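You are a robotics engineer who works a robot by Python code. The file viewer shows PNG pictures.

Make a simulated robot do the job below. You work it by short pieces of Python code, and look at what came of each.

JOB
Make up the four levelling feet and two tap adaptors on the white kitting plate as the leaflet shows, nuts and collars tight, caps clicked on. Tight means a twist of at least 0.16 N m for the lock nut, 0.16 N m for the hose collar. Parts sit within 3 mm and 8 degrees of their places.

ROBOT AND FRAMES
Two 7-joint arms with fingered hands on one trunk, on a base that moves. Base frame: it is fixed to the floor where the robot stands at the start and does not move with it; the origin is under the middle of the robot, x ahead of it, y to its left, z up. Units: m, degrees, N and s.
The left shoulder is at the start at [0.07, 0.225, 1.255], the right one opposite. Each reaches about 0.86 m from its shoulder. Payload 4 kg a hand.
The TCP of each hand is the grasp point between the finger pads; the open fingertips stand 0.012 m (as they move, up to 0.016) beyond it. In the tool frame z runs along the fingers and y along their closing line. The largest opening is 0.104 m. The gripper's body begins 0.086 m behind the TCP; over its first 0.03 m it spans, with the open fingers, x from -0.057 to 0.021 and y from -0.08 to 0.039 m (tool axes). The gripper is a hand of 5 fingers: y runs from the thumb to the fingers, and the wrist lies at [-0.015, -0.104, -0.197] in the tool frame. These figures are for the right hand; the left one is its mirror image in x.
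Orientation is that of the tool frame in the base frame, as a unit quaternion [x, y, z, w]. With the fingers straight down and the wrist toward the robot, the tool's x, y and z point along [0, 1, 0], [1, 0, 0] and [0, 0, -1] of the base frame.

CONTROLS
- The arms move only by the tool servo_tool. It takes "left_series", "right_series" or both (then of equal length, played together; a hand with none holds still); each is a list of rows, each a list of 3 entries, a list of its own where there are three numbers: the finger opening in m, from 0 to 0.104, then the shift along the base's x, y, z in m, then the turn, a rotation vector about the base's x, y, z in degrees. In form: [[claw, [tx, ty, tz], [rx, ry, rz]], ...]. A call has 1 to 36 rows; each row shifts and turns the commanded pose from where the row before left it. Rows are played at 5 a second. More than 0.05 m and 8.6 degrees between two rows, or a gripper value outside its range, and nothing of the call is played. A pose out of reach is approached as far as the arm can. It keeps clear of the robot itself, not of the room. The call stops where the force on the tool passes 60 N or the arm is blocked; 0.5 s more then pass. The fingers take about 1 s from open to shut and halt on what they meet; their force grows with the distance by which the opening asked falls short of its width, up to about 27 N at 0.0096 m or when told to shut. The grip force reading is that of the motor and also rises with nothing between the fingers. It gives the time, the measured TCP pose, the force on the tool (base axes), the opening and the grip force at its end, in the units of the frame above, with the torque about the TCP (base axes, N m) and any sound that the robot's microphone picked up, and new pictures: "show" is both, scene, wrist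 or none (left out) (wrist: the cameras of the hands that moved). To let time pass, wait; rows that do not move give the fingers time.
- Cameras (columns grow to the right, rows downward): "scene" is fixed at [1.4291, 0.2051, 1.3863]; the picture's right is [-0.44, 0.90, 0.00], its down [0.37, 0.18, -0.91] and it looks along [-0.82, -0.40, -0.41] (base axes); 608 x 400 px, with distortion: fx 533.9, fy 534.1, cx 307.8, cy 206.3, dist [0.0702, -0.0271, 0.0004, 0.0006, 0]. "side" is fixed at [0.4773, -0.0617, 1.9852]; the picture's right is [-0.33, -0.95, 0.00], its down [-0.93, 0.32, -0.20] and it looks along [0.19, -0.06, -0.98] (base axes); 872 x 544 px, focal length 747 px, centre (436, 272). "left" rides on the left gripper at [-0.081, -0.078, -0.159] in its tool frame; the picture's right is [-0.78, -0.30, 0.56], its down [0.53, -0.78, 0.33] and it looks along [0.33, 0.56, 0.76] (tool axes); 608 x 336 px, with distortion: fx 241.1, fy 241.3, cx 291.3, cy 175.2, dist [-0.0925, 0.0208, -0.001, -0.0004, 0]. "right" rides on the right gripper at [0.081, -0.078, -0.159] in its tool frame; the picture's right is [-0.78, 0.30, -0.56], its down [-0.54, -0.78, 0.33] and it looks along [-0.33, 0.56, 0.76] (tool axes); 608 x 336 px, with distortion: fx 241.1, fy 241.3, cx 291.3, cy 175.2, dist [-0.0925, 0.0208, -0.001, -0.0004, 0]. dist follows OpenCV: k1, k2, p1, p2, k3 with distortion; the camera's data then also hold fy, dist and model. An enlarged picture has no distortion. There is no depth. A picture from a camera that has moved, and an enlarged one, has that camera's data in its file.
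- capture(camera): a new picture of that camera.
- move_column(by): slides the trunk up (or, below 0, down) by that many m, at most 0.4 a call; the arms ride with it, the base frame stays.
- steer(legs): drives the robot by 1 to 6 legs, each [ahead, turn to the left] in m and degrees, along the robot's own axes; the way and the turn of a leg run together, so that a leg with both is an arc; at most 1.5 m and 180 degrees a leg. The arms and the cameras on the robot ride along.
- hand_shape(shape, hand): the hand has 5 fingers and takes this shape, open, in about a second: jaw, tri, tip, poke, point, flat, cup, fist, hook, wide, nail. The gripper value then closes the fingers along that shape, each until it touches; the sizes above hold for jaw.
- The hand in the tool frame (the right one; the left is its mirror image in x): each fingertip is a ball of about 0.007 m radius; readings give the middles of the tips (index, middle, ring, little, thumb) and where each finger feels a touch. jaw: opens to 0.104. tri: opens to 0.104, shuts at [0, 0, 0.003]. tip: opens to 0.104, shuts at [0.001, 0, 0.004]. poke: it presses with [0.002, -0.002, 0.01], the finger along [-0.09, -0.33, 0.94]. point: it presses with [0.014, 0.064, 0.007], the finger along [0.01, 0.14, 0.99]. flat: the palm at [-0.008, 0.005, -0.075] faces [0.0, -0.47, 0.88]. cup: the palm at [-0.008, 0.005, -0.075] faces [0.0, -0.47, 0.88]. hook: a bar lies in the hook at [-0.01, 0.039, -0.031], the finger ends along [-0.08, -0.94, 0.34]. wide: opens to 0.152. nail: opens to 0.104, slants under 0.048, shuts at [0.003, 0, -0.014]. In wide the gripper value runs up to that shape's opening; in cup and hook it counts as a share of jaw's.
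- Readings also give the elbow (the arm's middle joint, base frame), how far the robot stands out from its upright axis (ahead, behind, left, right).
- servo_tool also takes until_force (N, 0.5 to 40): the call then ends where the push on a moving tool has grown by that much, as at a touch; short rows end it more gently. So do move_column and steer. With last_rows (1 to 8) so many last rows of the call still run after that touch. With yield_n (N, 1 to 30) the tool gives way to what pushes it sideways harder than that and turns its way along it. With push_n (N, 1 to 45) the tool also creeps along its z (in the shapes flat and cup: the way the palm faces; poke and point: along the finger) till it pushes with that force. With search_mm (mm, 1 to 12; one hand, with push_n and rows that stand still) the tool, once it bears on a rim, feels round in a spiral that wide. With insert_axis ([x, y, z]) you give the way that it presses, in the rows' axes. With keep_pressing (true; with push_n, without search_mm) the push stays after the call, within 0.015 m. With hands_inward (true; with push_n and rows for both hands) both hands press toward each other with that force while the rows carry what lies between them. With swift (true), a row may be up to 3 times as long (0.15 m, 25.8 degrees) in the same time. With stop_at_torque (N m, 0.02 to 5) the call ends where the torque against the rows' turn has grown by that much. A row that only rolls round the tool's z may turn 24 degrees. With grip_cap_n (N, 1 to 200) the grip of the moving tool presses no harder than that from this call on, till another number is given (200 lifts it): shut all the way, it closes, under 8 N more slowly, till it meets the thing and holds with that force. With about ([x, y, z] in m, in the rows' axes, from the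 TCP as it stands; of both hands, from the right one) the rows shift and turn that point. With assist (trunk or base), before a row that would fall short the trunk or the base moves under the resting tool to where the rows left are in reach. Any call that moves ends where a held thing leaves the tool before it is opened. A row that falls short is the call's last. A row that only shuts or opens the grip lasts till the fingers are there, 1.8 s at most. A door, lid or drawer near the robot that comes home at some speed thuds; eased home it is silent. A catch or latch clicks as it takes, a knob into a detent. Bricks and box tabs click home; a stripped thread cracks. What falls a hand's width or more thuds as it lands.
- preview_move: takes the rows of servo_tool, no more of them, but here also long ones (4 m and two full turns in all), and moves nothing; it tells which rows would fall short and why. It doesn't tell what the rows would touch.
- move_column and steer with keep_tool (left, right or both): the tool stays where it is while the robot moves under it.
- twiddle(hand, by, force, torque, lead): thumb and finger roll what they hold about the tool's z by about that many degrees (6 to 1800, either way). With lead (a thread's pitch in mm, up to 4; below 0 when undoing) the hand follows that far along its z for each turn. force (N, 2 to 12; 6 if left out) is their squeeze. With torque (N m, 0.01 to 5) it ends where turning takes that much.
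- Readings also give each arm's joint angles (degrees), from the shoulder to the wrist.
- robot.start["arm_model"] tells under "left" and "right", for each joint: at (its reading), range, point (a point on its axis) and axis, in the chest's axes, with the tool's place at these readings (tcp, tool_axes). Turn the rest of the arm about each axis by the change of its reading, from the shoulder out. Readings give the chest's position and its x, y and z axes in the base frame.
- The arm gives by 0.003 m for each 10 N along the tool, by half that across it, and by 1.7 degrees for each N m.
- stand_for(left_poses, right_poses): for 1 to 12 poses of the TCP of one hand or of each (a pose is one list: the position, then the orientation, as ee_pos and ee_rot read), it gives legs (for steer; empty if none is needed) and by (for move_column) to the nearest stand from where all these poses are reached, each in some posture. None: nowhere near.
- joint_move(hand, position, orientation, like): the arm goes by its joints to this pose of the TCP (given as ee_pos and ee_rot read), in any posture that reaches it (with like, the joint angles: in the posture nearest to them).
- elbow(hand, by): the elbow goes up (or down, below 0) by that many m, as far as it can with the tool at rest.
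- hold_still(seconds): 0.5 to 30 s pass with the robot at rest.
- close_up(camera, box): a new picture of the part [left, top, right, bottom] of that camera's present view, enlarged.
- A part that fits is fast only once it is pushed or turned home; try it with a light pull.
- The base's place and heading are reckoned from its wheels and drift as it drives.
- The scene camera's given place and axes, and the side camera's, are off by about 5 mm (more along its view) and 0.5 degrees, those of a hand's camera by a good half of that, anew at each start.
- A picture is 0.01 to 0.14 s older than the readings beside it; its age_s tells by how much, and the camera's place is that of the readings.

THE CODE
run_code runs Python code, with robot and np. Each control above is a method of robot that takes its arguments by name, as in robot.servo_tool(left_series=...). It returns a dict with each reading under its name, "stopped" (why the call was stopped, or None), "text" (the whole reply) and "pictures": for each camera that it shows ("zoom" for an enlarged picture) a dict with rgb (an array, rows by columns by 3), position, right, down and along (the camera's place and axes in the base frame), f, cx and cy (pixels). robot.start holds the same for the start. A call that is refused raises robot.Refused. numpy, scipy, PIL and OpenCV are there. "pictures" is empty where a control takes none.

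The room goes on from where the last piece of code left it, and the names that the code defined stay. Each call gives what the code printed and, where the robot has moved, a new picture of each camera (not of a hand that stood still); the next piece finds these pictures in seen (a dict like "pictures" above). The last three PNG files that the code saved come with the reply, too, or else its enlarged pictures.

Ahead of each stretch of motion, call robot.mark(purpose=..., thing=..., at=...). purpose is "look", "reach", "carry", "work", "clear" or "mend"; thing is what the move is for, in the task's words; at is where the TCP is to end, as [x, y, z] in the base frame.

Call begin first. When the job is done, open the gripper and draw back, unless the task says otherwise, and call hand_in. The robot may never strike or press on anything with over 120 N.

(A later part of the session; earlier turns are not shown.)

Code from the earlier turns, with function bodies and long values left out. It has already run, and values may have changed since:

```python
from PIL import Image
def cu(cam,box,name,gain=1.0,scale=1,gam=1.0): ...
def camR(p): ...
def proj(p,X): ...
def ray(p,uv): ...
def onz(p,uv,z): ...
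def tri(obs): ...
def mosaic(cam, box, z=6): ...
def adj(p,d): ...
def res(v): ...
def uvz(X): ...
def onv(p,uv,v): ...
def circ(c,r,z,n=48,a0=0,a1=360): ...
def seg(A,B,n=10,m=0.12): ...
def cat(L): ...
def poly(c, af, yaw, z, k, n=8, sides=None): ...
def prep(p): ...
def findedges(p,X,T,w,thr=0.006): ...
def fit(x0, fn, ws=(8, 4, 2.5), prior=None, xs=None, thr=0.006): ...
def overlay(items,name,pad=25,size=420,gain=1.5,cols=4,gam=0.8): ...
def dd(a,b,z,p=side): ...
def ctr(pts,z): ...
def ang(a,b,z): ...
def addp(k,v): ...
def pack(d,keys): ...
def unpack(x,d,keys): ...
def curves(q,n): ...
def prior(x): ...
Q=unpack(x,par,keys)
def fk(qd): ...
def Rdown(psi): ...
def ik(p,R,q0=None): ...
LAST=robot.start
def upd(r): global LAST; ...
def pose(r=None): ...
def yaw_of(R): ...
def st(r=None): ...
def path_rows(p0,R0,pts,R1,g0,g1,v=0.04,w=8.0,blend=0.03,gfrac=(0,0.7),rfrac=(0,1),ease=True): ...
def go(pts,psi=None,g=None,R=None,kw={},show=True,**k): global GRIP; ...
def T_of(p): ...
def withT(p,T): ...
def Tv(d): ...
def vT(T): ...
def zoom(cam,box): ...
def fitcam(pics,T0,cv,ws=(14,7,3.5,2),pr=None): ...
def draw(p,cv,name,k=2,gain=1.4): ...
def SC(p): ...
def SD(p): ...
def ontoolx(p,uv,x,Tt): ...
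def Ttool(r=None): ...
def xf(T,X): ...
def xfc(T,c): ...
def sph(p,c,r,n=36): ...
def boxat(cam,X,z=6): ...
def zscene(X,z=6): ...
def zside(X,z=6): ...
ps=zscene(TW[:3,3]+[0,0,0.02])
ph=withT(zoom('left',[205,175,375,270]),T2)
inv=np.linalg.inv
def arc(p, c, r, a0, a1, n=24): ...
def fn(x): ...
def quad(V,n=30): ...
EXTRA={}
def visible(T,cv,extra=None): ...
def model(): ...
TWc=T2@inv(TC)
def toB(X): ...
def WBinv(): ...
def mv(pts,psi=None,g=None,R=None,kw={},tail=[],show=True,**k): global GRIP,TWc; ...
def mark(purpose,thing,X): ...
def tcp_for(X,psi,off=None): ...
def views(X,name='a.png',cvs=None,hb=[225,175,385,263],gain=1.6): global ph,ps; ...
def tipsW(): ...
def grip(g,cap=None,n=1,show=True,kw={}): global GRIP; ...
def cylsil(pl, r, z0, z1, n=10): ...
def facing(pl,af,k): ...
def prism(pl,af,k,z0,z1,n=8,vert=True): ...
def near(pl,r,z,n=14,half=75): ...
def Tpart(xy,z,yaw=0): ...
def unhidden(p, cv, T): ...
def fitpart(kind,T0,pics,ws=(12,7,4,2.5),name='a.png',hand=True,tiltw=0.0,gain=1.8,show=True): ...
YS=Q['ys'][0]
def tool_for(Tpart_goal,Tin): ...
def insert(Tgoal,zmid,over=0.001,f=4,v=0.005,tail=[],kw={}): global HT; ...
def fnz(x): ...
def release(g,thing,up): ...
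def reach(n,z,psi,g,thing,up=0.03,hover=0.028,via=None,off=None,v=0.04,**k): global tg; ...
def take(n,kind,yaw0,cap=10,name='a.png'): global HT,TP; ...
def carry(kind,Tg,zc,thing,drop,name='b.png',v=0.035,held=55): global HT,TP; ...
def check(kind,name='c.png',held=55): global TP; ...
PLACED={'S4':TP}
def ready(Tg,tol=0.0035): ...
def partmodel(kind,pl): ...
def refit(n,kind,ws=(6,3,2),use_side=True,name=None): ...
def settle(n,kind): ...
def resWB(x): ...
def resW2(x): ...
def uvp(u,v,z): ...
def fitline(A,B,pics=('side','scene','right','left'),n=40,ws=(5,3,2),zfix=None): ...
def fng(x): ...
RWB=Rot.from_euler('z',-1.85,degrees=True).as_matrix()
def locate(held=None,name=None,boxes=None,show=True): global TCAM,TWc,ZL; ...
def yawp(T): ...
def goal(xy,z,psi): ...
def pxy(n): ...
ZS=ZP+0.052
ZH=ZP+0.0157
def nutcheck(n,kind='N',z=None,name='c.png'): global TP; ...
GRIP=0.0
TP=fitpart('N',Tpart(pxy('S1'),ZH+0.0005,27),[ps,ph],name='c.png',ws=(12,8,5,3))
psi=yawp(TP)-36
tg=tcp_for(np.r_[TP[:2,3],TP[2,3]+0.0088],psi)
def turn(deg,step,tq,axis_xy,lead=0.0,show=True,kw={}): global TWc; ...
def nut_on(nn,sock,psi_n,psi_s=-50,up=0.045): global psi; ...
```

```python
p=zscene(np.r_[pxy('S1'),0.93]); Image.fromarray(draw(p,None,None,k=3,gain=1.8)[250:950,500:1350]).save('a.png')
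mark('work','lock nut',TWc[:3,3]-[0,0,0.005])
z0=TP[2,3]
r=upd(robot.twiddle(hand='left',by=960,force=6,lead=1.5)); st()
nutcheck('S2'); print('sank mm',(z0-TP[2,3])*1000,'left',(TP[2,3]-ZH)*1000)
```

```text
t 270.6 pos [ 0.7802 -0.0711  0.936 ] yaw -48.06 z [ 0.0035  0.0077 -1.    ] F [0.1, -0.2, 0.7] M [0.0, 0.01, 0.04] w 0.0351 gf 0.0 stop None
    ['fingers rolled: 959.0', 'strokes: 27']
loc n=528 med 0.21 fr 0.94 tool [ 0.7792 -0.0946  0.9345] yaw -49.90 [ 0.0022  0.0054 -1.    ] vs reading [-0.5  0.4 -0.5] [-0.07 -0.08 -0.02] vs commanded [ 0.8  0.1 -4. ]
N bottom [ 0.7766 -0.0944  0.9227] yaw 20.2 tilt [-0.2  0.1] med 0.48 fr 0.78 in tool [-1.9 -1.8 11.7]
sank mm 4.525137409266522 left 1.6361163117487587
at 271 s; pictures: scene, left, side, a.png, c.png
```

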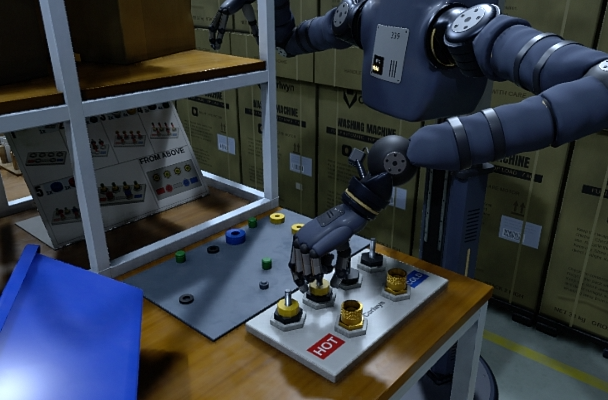

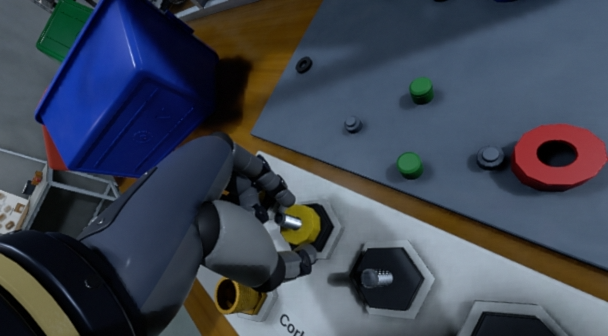

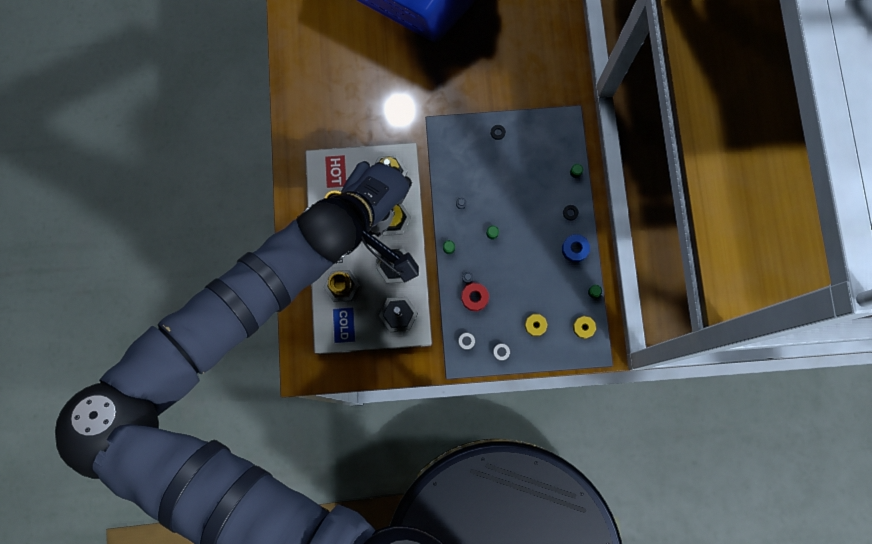

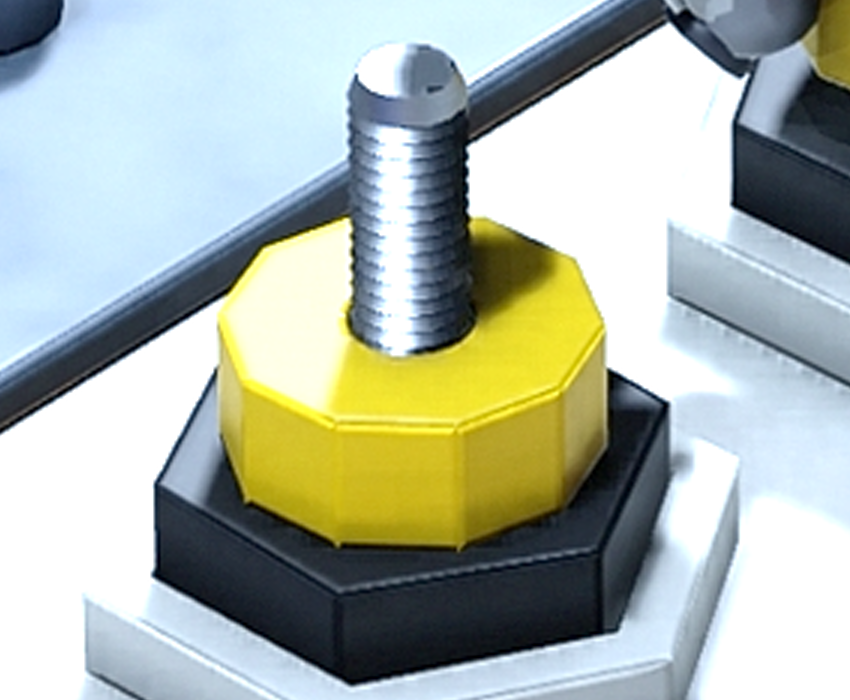

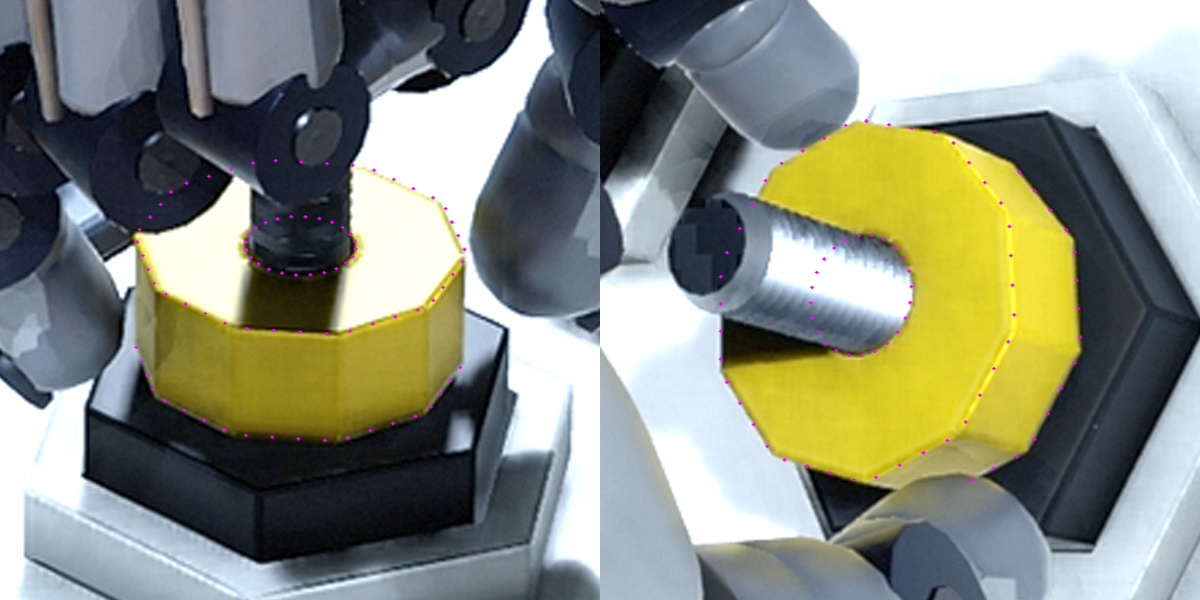

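```python
z0=TP[2,3]
r=upd(robot.twiddle(hand='left',by=320,force=6,lead=1.2)); st()
nutcheck('S2'); print('sank mm',(z0-TP[2,3])*1000,'left',(TP[2,3]-ZH)*1000)
```

```text
t 299.2 pos [ 0.7798 -0.0709  0.9365] yaw -48.06 z [ 0.0035  0.0077 -1.    ] F [-0.5, 0.1, -0.6] M [0.01, -0.05, 0.01] w 0.0347 gf 0.1 stop None
    ['fingers rolled: 319.0', 'strokes: 13']
loc n=528 med 0.20 fr 0.92 tool [ 0.7788 -0.0944  0.9349] yaw -49.90 [ 0.0022  0.0059 -1.    ] vs reading [-0.5  0.5 -0.6] [-0.05 -0.06 -0.01] vs commanded [-0.4  0.2  0.5]
N bottom [ 0.776  -0.0943  0.9215] yaw 3.0 tilt [-0.4 -0.1] med 0.51 fr 0.81 in tool [-2.1 -1.8 13.4]
sank mm 1.228307608458934 left 0.40780870328982477
at 299 s; pictures: scene, side, c.png
```

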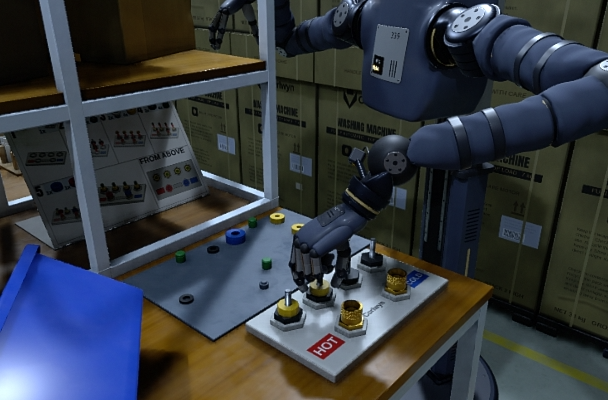

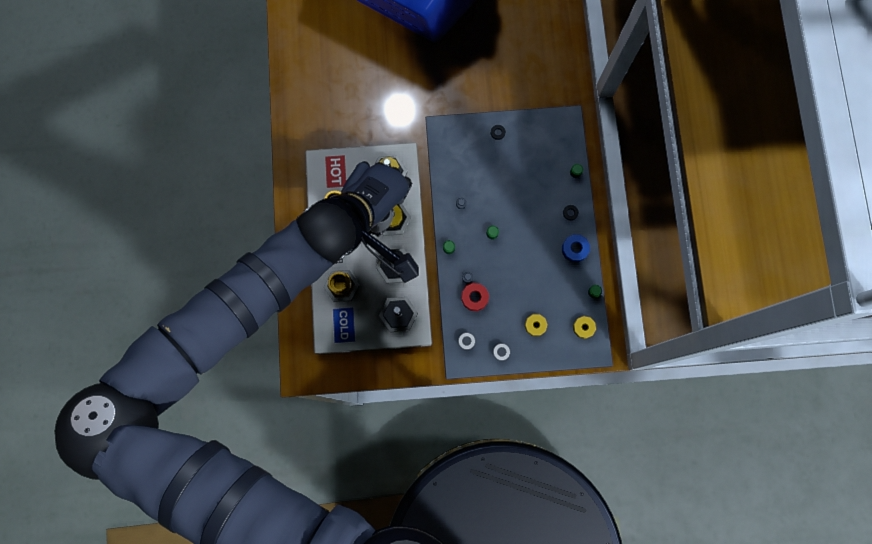

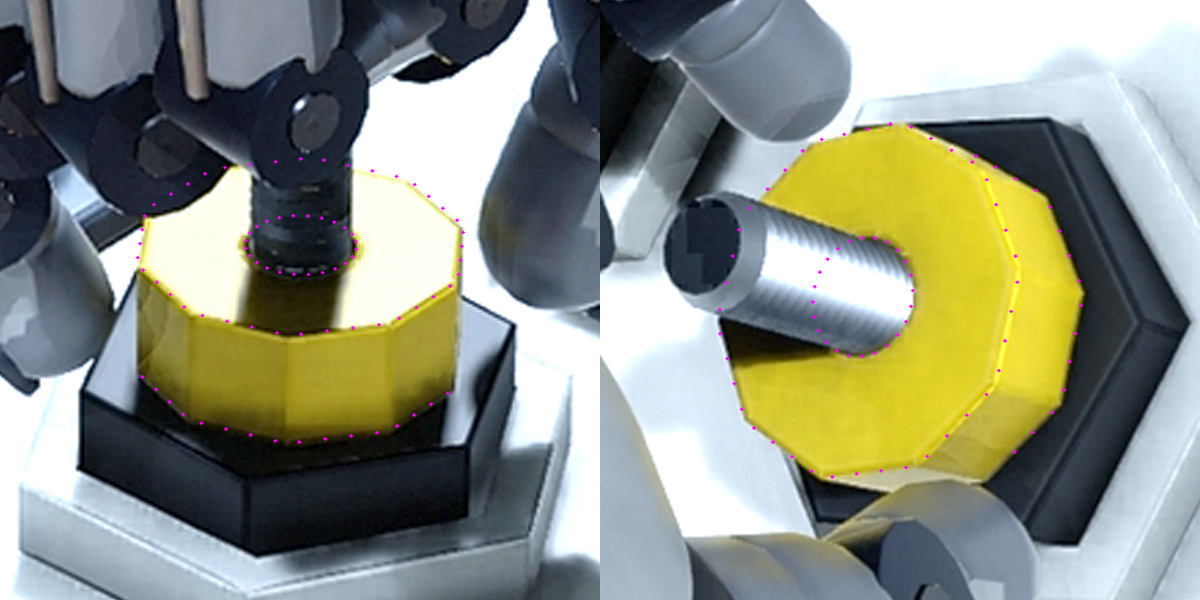

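```python
def tighten(kind='N',dz=0.0088,g=0.042,cap=14,tq=0.22,pref=-38,maxdeg=75,thing='lock nut'):
    global psi,GRIP
    k={'N':36,'K':30}[kind]; y=yawp(TP); psi=y+np.round((pref-y)/k)*k
    t=tcp_for(np.r_[TP[:2,3],TP[2,3]+dz],psi,np.array([-0.0007,-0.0012,0.0035]))
    mark('work',thing,t); GRIP=g
    mv([t],psi=psi,g=g,v=0.004,w=8,show=False)
    grip(0.0,cap=cap)
    r=turn(maxdeg,3,tq,TP[:2,3],lead=1.0)
    locate(held=40); views(np.r_[TP[:2,3],TP[2,3]+0.012],name=None)
    return r
y0=yawp(TP)
tighten(); TP=fitpart('N',Tpart(TP[:2,3],TP[2,3],y0-6),[ps,ph],name='c.png'); print((TP[2,3]-ZH)*1000)
```

```text
t 301.8 pos [ 0.7784 -0.0729  0.9347] yaw -31.33 z [ 0.005   0.0074 -1.    ] F [0.5, -0.3, 0.5] M [0.0, 0.0, -0.01] w 0.0249 gf 14.1 stop None
    ["left joints allow a turn about the tool's z of: [190.0, -140.0]"]
   tips [[0.0004, 0.0171, 0.0038], [-0.0001, -0.0221, 0.0036]]
t 305.3 pos [ 0.7775 -0.0732  0.9352] yaw -55.67 z [-0.0025  0.0013 -1.    ] F [0.0, 0.9, 0.6] M [0.04, 0.02, 0.19] w 0.0252 gf 14.1 stop stopped in row 9 (left hand): the torque grew by the amount asked; the commanded pose is now the measured one
    ["left joints allow a turn about the tool's z of: [170.0, -160.0]", 'stopped in row 9 (left hand): the torque grew by the amount asked; the commanded pose is now the measured one']
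   turned 24.3 [[-0.0011, 0.0164, 0.0042], [-0.0025, -0.0224, 0.0027]] [[-0.0022, 0.0133, 0.004], None, None, None, [-0.0025, -0.0169, 0.0034]]
loc n=609 med 0.21 fr 0.92 tool [ 0.7773 -0.0958  0.9331] yaw -57.62 [-0.0022  0.0007 -1.    ] vs reading [0.3 0.1 0.5] [-0.01  0.    0.03] vs commanded [ 0.8 -1.2 -1.2]
N bottom [ 0.7759 -0.0942  0.9217] yaw -2.5 tilt [-1.3 -0.8] med 0.41 fr 0.80 in tool [-0.2 -2.  11.4]
0.6028188919379174
at 305 s; pictures: scene, left, side, c.png
```

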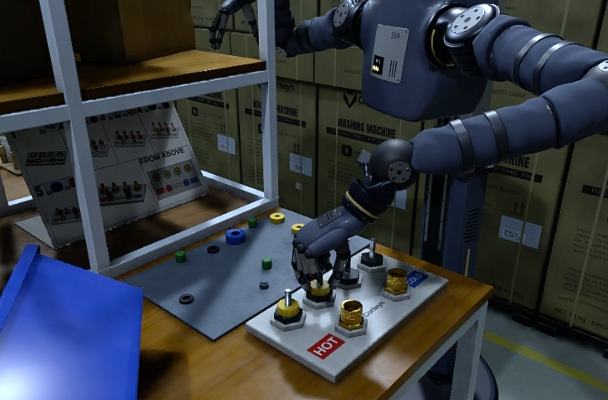

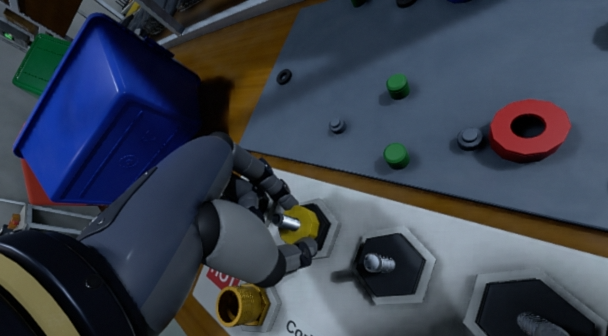

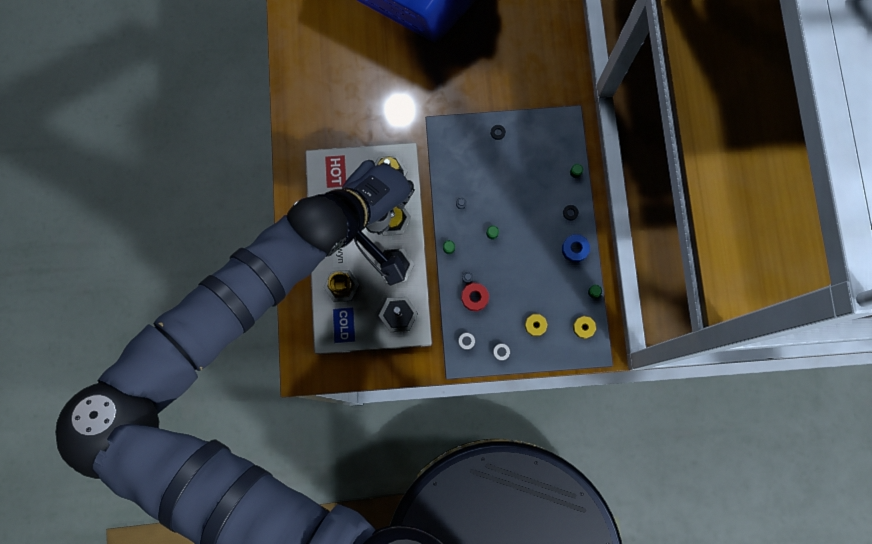

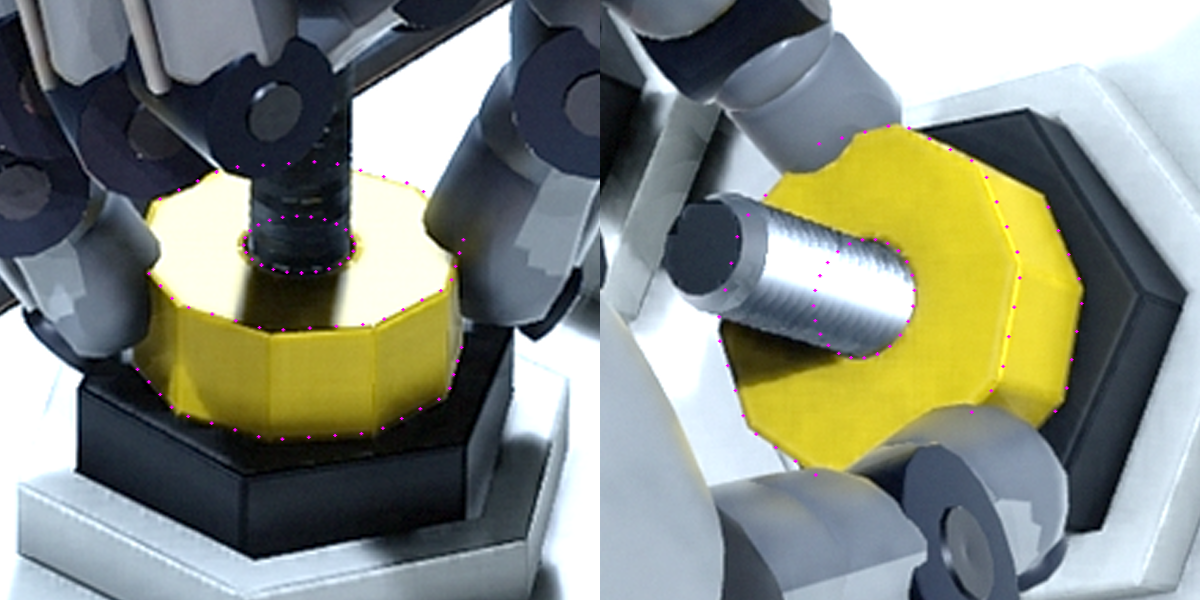

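```python
y0=yawp(TP)
turn(10,2,0.07,TP[:2,3])
locate(held=40); views(np.r_[TP[:2,3],TP[2,3]+0.012],name=None); TP=fitpart('N',Tpart(TP[:2,3],TP[2,3],y0-2),[ps,ph],name='c.png')
```

```text
t 307.8 pos [ 0.7777 -0.0747  0.9345] yaw -63.51 z [ 0.001   0.0044 -1.    ] F [-0.2, 1.8, 0.1] M [-0.03, -0.03, 0.22] w 0.0236 gf 14.0 stop stopped in row 5 (left hand): the torque grew by the amount asked; the commanded pose is now the measured one
    ["left joints allow a turn about the tool's z of: [160.0, -170.0]", 'stopped in row 5 (left hand): the torque grew by the amount asked; the commanded pose is now the measured one']
   turned 7.8 [[-0.0011, 0.0164, 0.0042], [-0.0013, -0.0224, 0.0035]] [[-0.0019, 0.013, 0.0034], None, None, None, [0.0002, -0.0175, 0.0029]]
loc n=714 med 0.25 fr 0.90 tool [ 0.7767 -0.0961  0.9333] yaw -65.38 [-0.0025  0.0026 -1.    ] vs reading [-0.3 -0.3  0.4] [-0.04 -0.09  0.03] vs commanded [-0.7  1.2  0.9]
N bottom [ 0.7761 -0.0942  0.9217] yaw -7.4 tilt [-0.5 -0.9] med 0.43 fr 0.79 in tool [ 0.2 -2.  11.6]
at 308 s; pictures: scene, left, side, c.png
```

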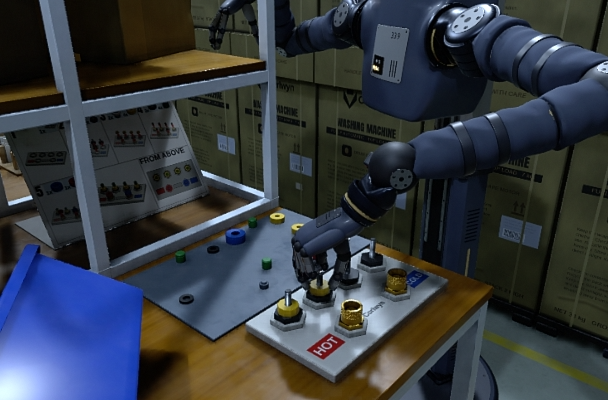

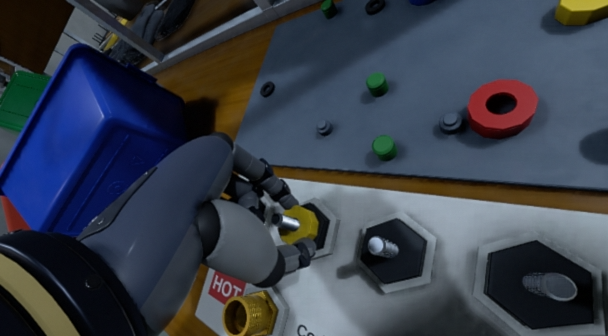

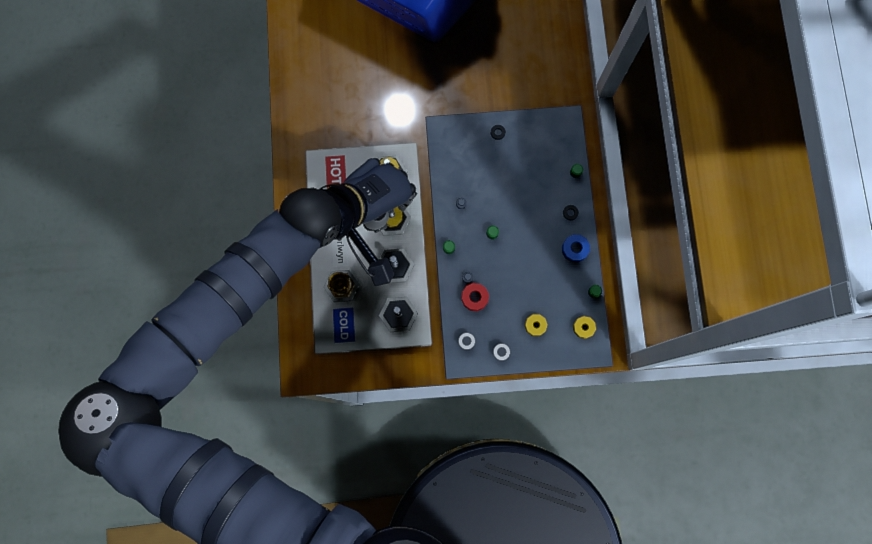

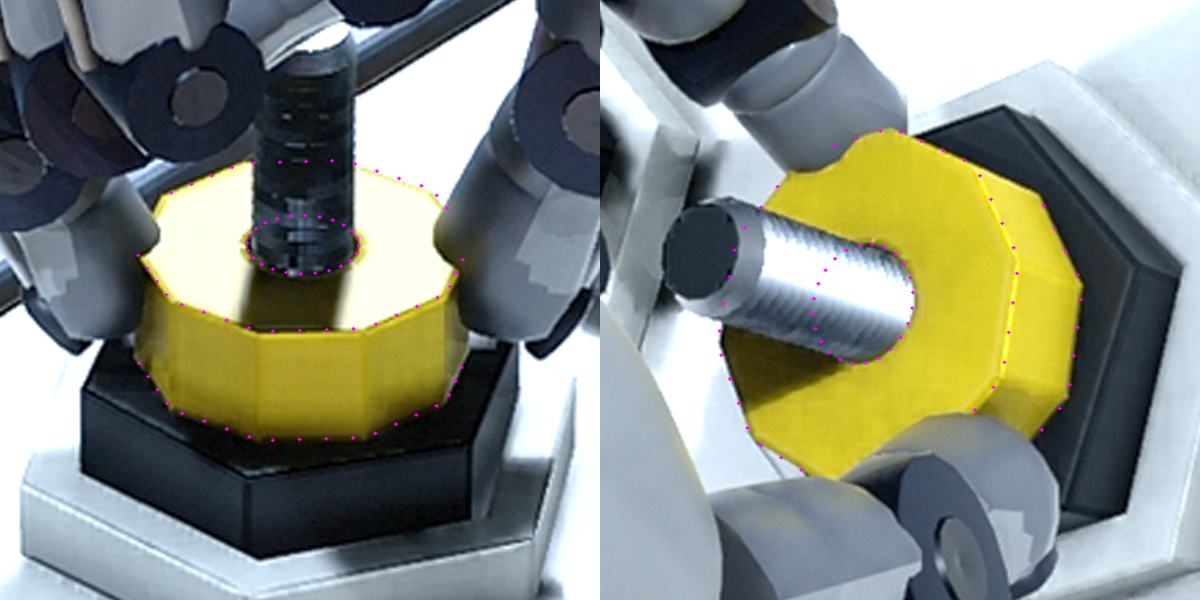

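```python
PLACED['N_S2']=TP
def nutfeat(sock):
    EXTRA[sock]=cat([poly(Q[sock],Q['sout'][0],YS,Q['zs'][0],6)])
for s_ in ('S1','S2'): nutfeat(s_)
release(0.044,'lock nut',0.045)
nut_on('N3','S3',Q['yN3'][0]-72); nutfeat('S3')
assert 5<(TP[2,3]-ZH)*1000<7
def rundown(sock):
    mark('work','lock nut',TWc[:3,3]-[0,0,0.0055])
    z0=TP[2,3]
    upd(robot.twiddle(hand='left',by=980,force=6,lead=1.6)); st()
    nutcheck(sock); left=(TP[2,3]-ZH)*1000; print('sank mm',(z0-TP[2,3])*1000,'left',left)
    return left
left=rundown('S3')
```

```text
rows 10 t 311.8 pos [ 0.5623 -0.2266  0.9288] yaw -54.47 z [ 0.  0. -1.] F [0.9, 0.3, 0.1] M [-0.01, 0.0, 0.01] w 0.0455 gf 0.2 stop None
    ["left joints allow a turn about the tool's z of: [230.0, -50.0]"]
loc n=425 med 0.15 fr 0.99 tool [ 0.5572 -0.2428  0.9272] yaw -56.27 [-0.0003 -0.0011 -1.    ] vs reading [-0.5 -0.4  0. ] [-0.02 -0.05 -0.  ] vs commanded [-0.6 -0.1 -0.4]
t 314.2 pos [ 0.5633 -0.226   0.9079] yaw -53.89 z [ 0.0019  0.0006 -1.    ] F [-0.8, 0.0, 0.3] M [0.0, -0.01, -0.01] w 0.0246 gf 7.3 stop None
    ["left joints allow a turn about the tool's z of: [230.0, -50.0]"]
   tips [[0.0005, 0.0181, 0.0038], [0.0002, -0.0223, 0.0036]]
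loc n=378 med 0.12 fr 1.00 tool [ 0.5578 -0.2426  0.9059] yaw -55.76 [-0.0006 -0.0001 -1.    ] vs reading [-0.1 -0.1 -0.2] [-0.04 -0.08 -0.04] vs commanded [0.  0.  0.3]
N bottom [ 0.5566 -0.2413  0.8935] yaw 12.8 tilt [-0.1 -0.8] med 0.20 fr 0.88 in tool [-0.2 -1.8 12.4]
rows 10 t 316.7 pos [ 0.7083 -0.0565  0.9755] yaw -48.27 z [-0.0002 -0.0108 -0.9999] F [0.0, -0.2, -1.4] M [0.02, 0.0, -0.02] w 0.0252 gf 7.6 stop None
    ["left joints allow a turn about the tool's z of: [200.0, -130.0]"]
loc n=894 med 0.19 fr 0.95 tool [ 0.708  -0.0771  0.9744] yaw -50.07 [-0.0007 -0.0112 -0.9999] vs reading [-0.  -0.5  0.1] [ 0.02 -0.02  0.  ] vs commanded [ 0.2 -0.3 -0.5]
N bottom [ 0.7061 -0.0762  0.9616] yaw 18.2 tilt [0.4 0.6] med 0.33 fr 0.91 in tool [-0.8 -2.  12.7]
   off mm [-0.4 -0.5 -0.8]
rows 10 t 319.4 pos [ 0.706  -0.0583  0.9415] yaw -48.16 z [ 0.0077 -0.0035 -1.    ] F [1.1, 0.3, 0.5] M [0.03, -0.02, 0.0] w 0.0255 gf 7.2 stop stopped in row 10 (left hand): the force on the tool changed by as much as was asked; the commanded pose now lies on the row's line, as far along as the tool got
    ["left joints allow a turn about the tool's z of: [200.0, -130.0]", "stopped in row 10 (left hand): the force on the tool changed by as much as was asked; the commanded pose now lies on the row's line, as far along as the tool got"]
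loc n=652 med 0.18 fr 0.94 tool [ 0.7074 -0.0769  0.9399] yaw -50.09 [ 0.0072 -0.004  -1.    ] vs reading [ 1.2  0.4 -0.1] [0.04 0.04 0.05] vs commanded [ 1.7  1.9 -0.4]
N bottom [ 0.7056 -0.0758  0.9274] yaw 18.5 tilt [ 0.1 -0.1] med 0.47 fr 0.81 in tool [-0.7 -2.  12.5]
[ 0.7065 -0.0757] bottom above hex 6.294249552367015
t 374.9 pos [ 0.7083 -0.0566  0.9373] yaw -48.16 z [ 0.0077 -0.0035 -1.    ] F [-0.1, -0.3, 0.4] M [0.01, 0.01, 0.0] w 0.0347 gf 0.1 stop None
    ['fingers rolled: 980.0', 'strokes: 28']
loc n=612 med 0.18 fr 0.95 tool [ 0.7081 -0.0766  0.9354] yaw -50.08 [ 0.0075 -0.0039 -1.    ] vs reading [-0.3 -0.3 -0.2] [ 0.04 -0.04  0.05] vs commanded [ 0.8  0.4 -4.5]
N bottom [ 0.7063 -0.0759  0.9226] yaw 0.4 tilt [-0.3  0.1] med 0.39 fr 0.76 in tool [-1.  -1.8 12.8]
sank mm 4.791077648669595 left 1.50317190369742
at 375 s; pictures: scene, left, side, a.png, b.png, c.png
```

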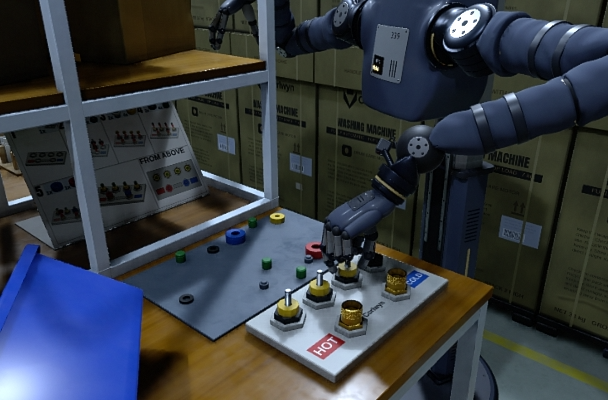

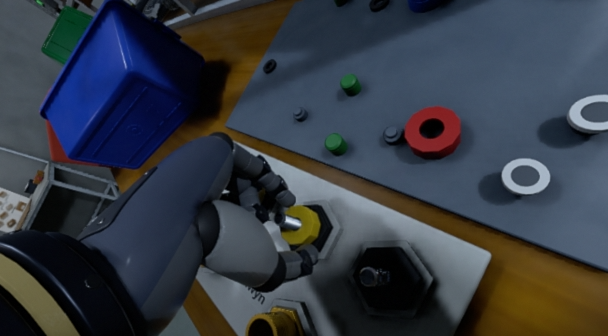

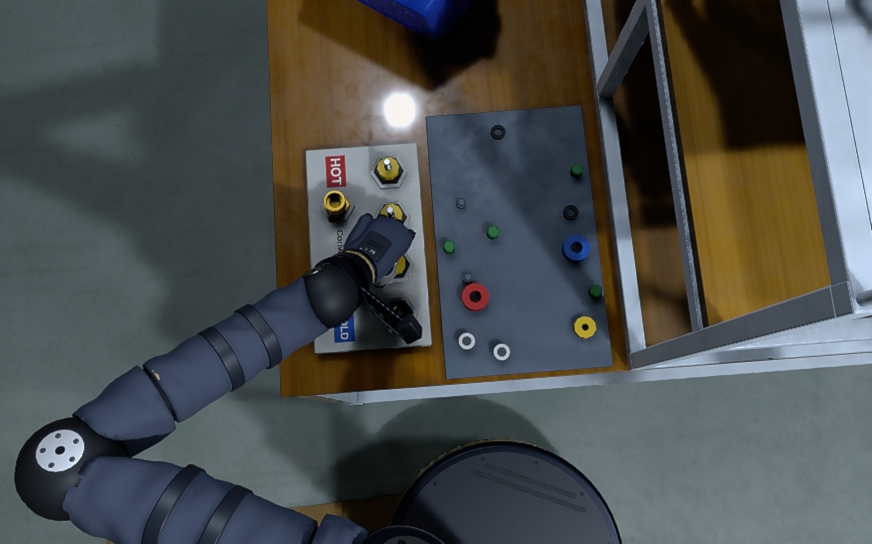

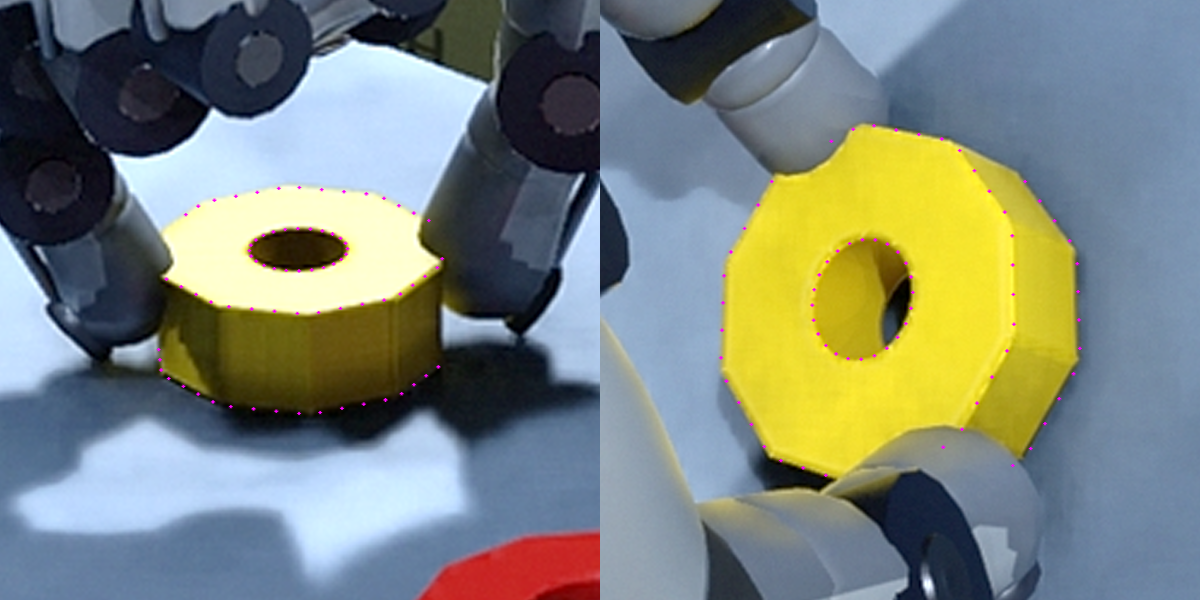

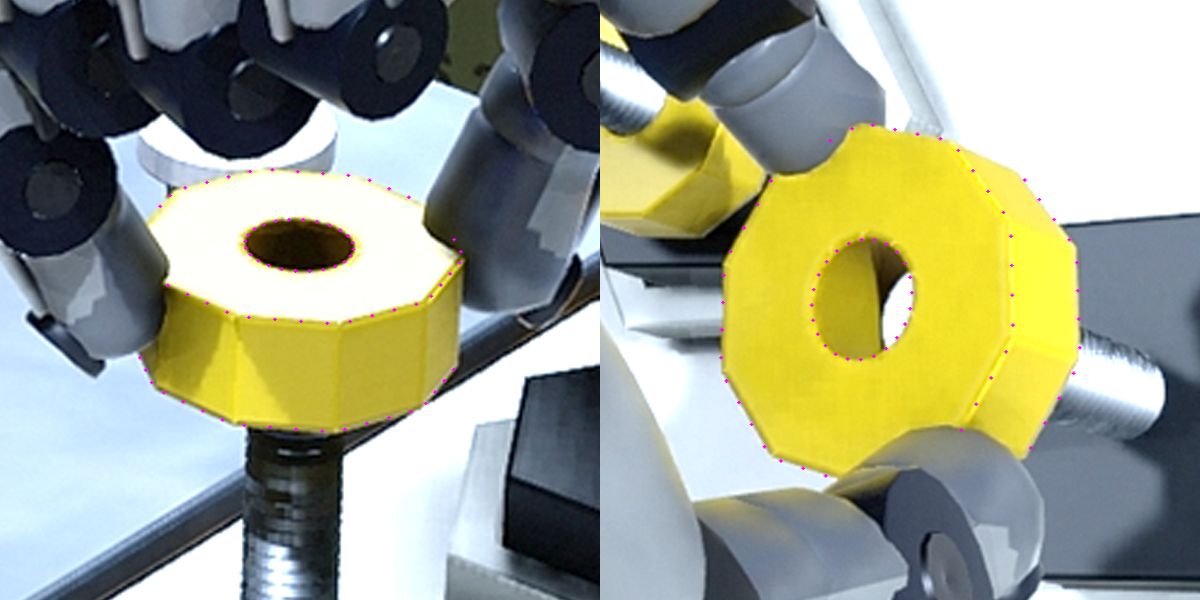

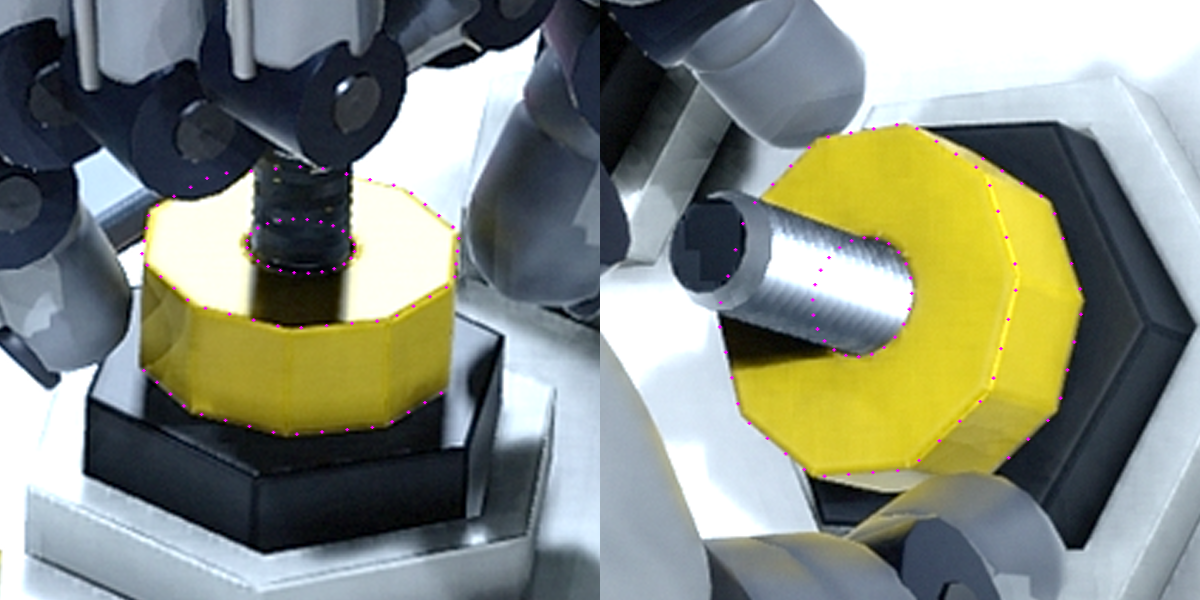

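```python
def finish(sock,left):
    global TP
    by=float(np.clip((left-0.42)/1.72*360,30,500)); print('by',by)
    upd(robot.twiddle(hand='left',by=by,force=6,lead=1.6)); st()
    nutcheck(sock,name='a.png'); left=(TP[2,3]-ZH)*1000; print('left',left)
    assert left<0.8
    r=tighten(tq=0.25); nutcheck(sock); print('left',(TP[2,3]-ZH)*1000)
finish('S3',left)
```

```text
by 226.71039844829724
t 393.5 pos [ 0.7075 -0.0563  0.9359] yaw -48.16 z [ 0.0077 -0.0035 -1.    ] F [-0.7, -0.5, -0.4] M [-0.01, -0.03, 0.0] w 0.0318 gf 0.1 stop None
    ['fingers rolled: 225.0', 'strokes: 8']
loc n=606 med 0.18 fr 0.94 tool [ 0.7081 -0.0765  0.9346] yaw -50.07 [ 0.0076 -0.0039 -1.    ] vs reading [ 0.1 -0.2 -0.4] [0.08 0.02 0.03] vs commanded [-0.   0.  -0.9]
N bottom [ 0.7063 -0.0758  0.9216] yaw 11.2 tilt [-0.4 -0.4] med 0.38 fr 0.85 in tool [-1.  -1.8 13. ]
left 0.47946185122216267
t 397.2 pos [ 0.7095 -0.0555  0.9333] yaw -22.59 z [-0.0011  0.0017 -1.    ] F [0.9, -0.9, -0.6] M [0.02, 0.01, 0.05] w 0.0222 gf 13.6 stop None
    ["left joints allow a turn about the tool's z of: [220.0, -110.0]"]
   tips [[-0.0007, 0.0178, 0.004], [-0.0001, -0.0205, 0.0034]]
t 399.7 pos [ 0.7086 -0.0542  0.9333] yaw -44.57 z [ 0.0011  0.0026 -1.    ] F [2.6, 1.9, 0.5] M [0.03, -0.09, 0.29] w 0.0222 gf 13.3 stop stopped in row 8 (left hand): the torque grew by the amount asked; the commanded pose is now the measured one
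    ["left joints allow a turn about the tool's z of: [10.0, -130.0]", 'stopped in row 8 (left hand): the torque grew by the amount asked; the commanded pose is now the measured one']
   turned 22.0 [[-0.0005, 0.019, 0.0049], [-0.003, -0.0209, 0.0032]] [[-0.0023, 0.0179, 0.0081], None, None, None, [-0.0012, -0.0159, 0.003]]
loc n=578 med 0.20 fr 0.95 tool [ 0.7083 -0.0746  0.9325] yaw -46.42 [-0.0008  0.0021 -1.    ] vs reading [-0.3 -0.4 -0.9] [ 0.03 -0.03  0.02] vs commanded [ 1.5 -0.2 -1.4]
loc n=578 med 0.19 fr 0.95 tool [ 0.7083 -0.0746  0.9325] yaw -46.42 [-0.0008  0.0021 -1.    ] vs reading [-0.3 -0.4 -0.9] [ 0.03 -0.03  0.02] vs commanded [0. 0. 0.]
N bottom [ 0.7063 -0.0758  0.9216] yaw 32.6 tilt [-0.1 -0.4] med 0.38 fr 0.86 in tool [-2.4 -0.5 10.9]
left 0.48960782108631307
at 400 s; pictures: scene, left, side, a.png, c.png
```

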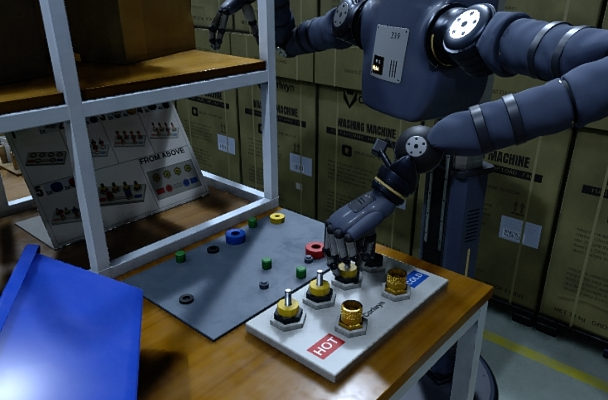

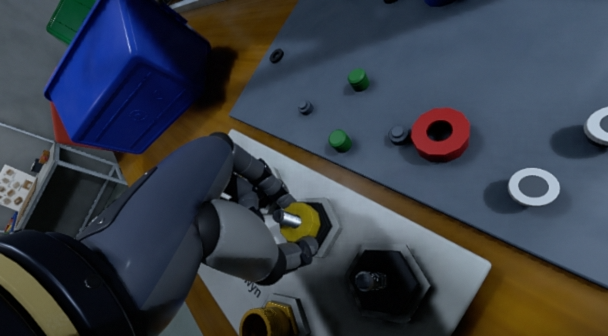

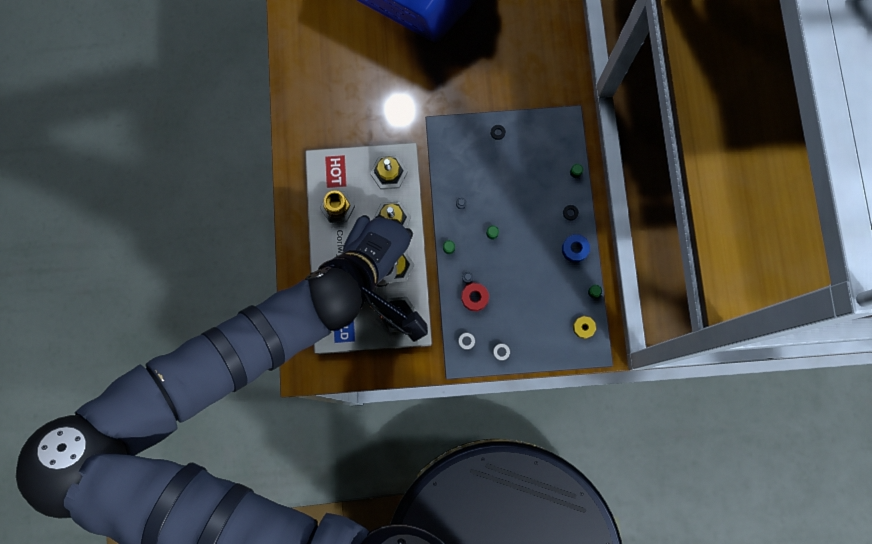

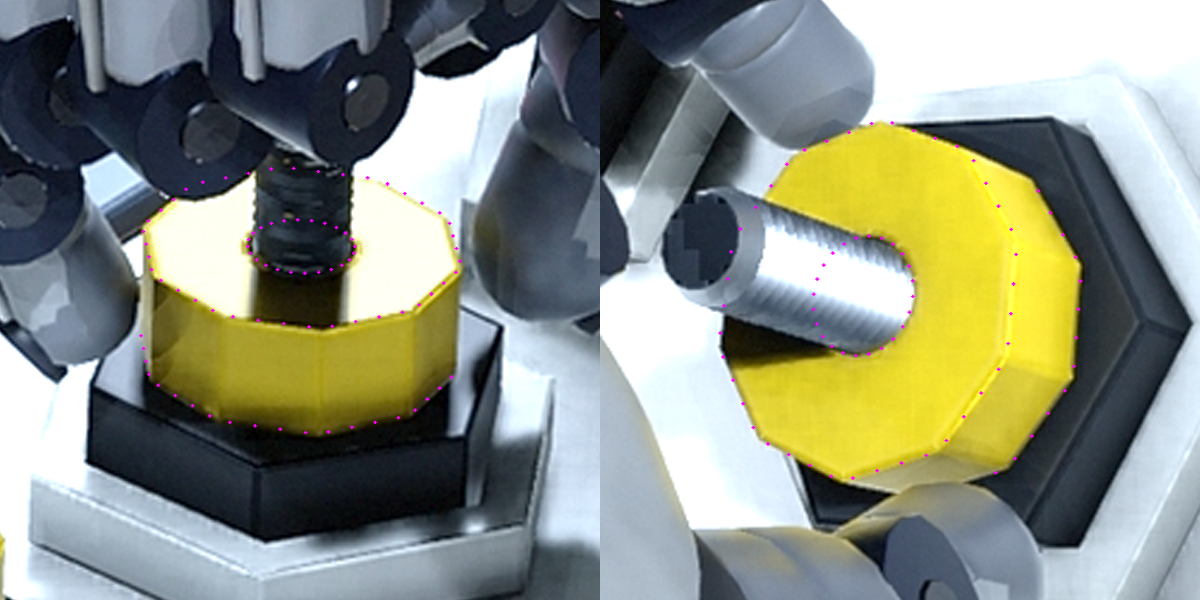

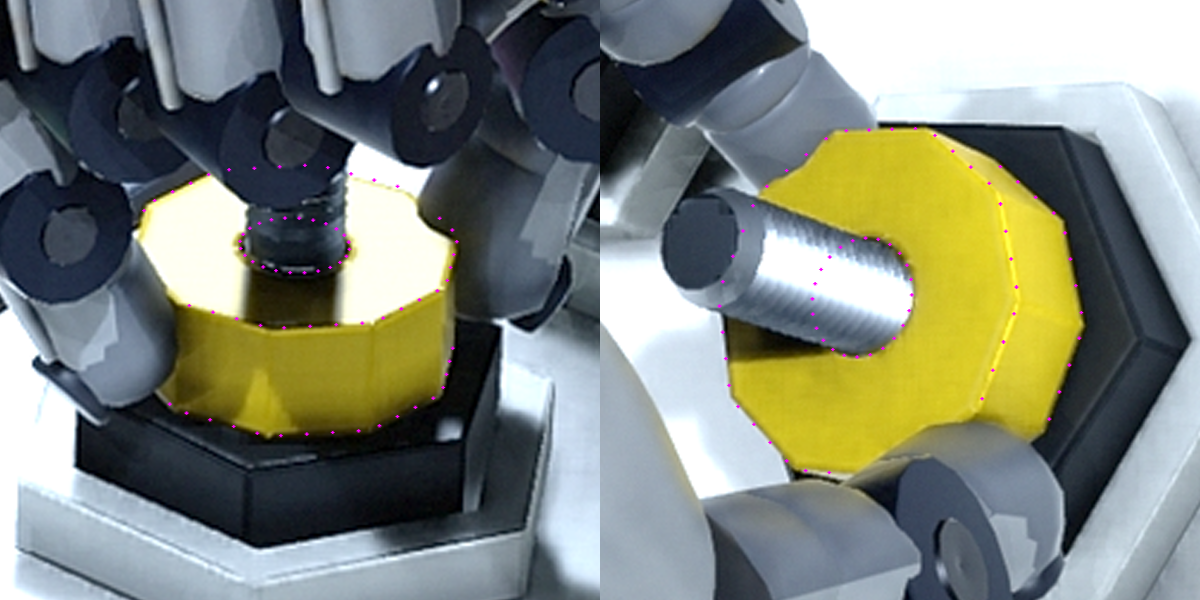

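```python
y0=yawp(TP)
mark('work','lock nut',TWc[:3,3]+[0,0,0.002]); grip(0.038,show=False)
tighten(dz=0.0097,g=0.038,tq=0.25); nutcheck('S3'); print('left',(TP[2,3]-ZH)*1000,'turned',(y0-yawp(TP))%36)
```

```text
t 403.0 pos [ 0.7061 -0.0576  0.937 ] yaw -38.05 z [-0.0027 -0.0035 -1.    ] F [0.3, 1.3, 0.5] M [0.01, 0.0, -0.01] w 0.0277 gf 13.6 stop None
    ["left joints allow a turn about the tool's z of: [20.0, -120.0]"]
   tips [[0.0004, 0.0192, 0.0037], [-0.0007, -0.0234, 0.0032]]
t 407.9 pos [ 0.7009 -0.0595  0.9412] yaw -74.02 z [-0.0059 -0.0008 -1.    ] F [-6.4, -0.4, 5.1] M [0.05, 0.09, 0.1] w 0.023 gf 13.7 stop stopped in row 13 (left hand): the torque grew by the amount asked; the commanded pose is now the measured one
    ["left joints allow a turn about the tool's z of: [170.0, -160.0]", 'stopped in row 13 (left hand): the torque grew by the amount asked; the commanded pose is now the measured one']
   turned 36.0 [[-0.0004, 0.0105, 0.0015], [0.005, -0.0165, 0.002]] [[0.0031, 0.0091, 0.0058], None, None, None, [0.006, -0.0157, 0.0071]]
loc n=842 med 0.24 fr 0.94 tool [ 0.7005 -0.0796  0.9391] yaw -75.95 [-0.0096 -0.0024 -1.    ] vs reading [0.2 0.1 0.8] [-0.03 -0.13  0.04] vs commanded [-1.9 -1.8  0.2]
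loc n=842 med 0.24 fr 0.94 tool [ 0.7005 -0.0796  0.9391] yaw -75.96 [-0.0097 -0.0025 -0.9999] vs reading [0.2 0.1 0.8] [-0.04 -0.14  0.04] vs commanded [ 0. -0. -0.]
N bottom [ 0.7075 -0.0759  0.9238] yaw 28.5 tilt [-0.1 -1. ] med 0.73 fr 0.61 in tool [ 7.8 -1.9 15.2]
left 2.708312918259792 turned 4.0948264560856025
at 408 s; pictures: scene, right, left, side, c.png
```

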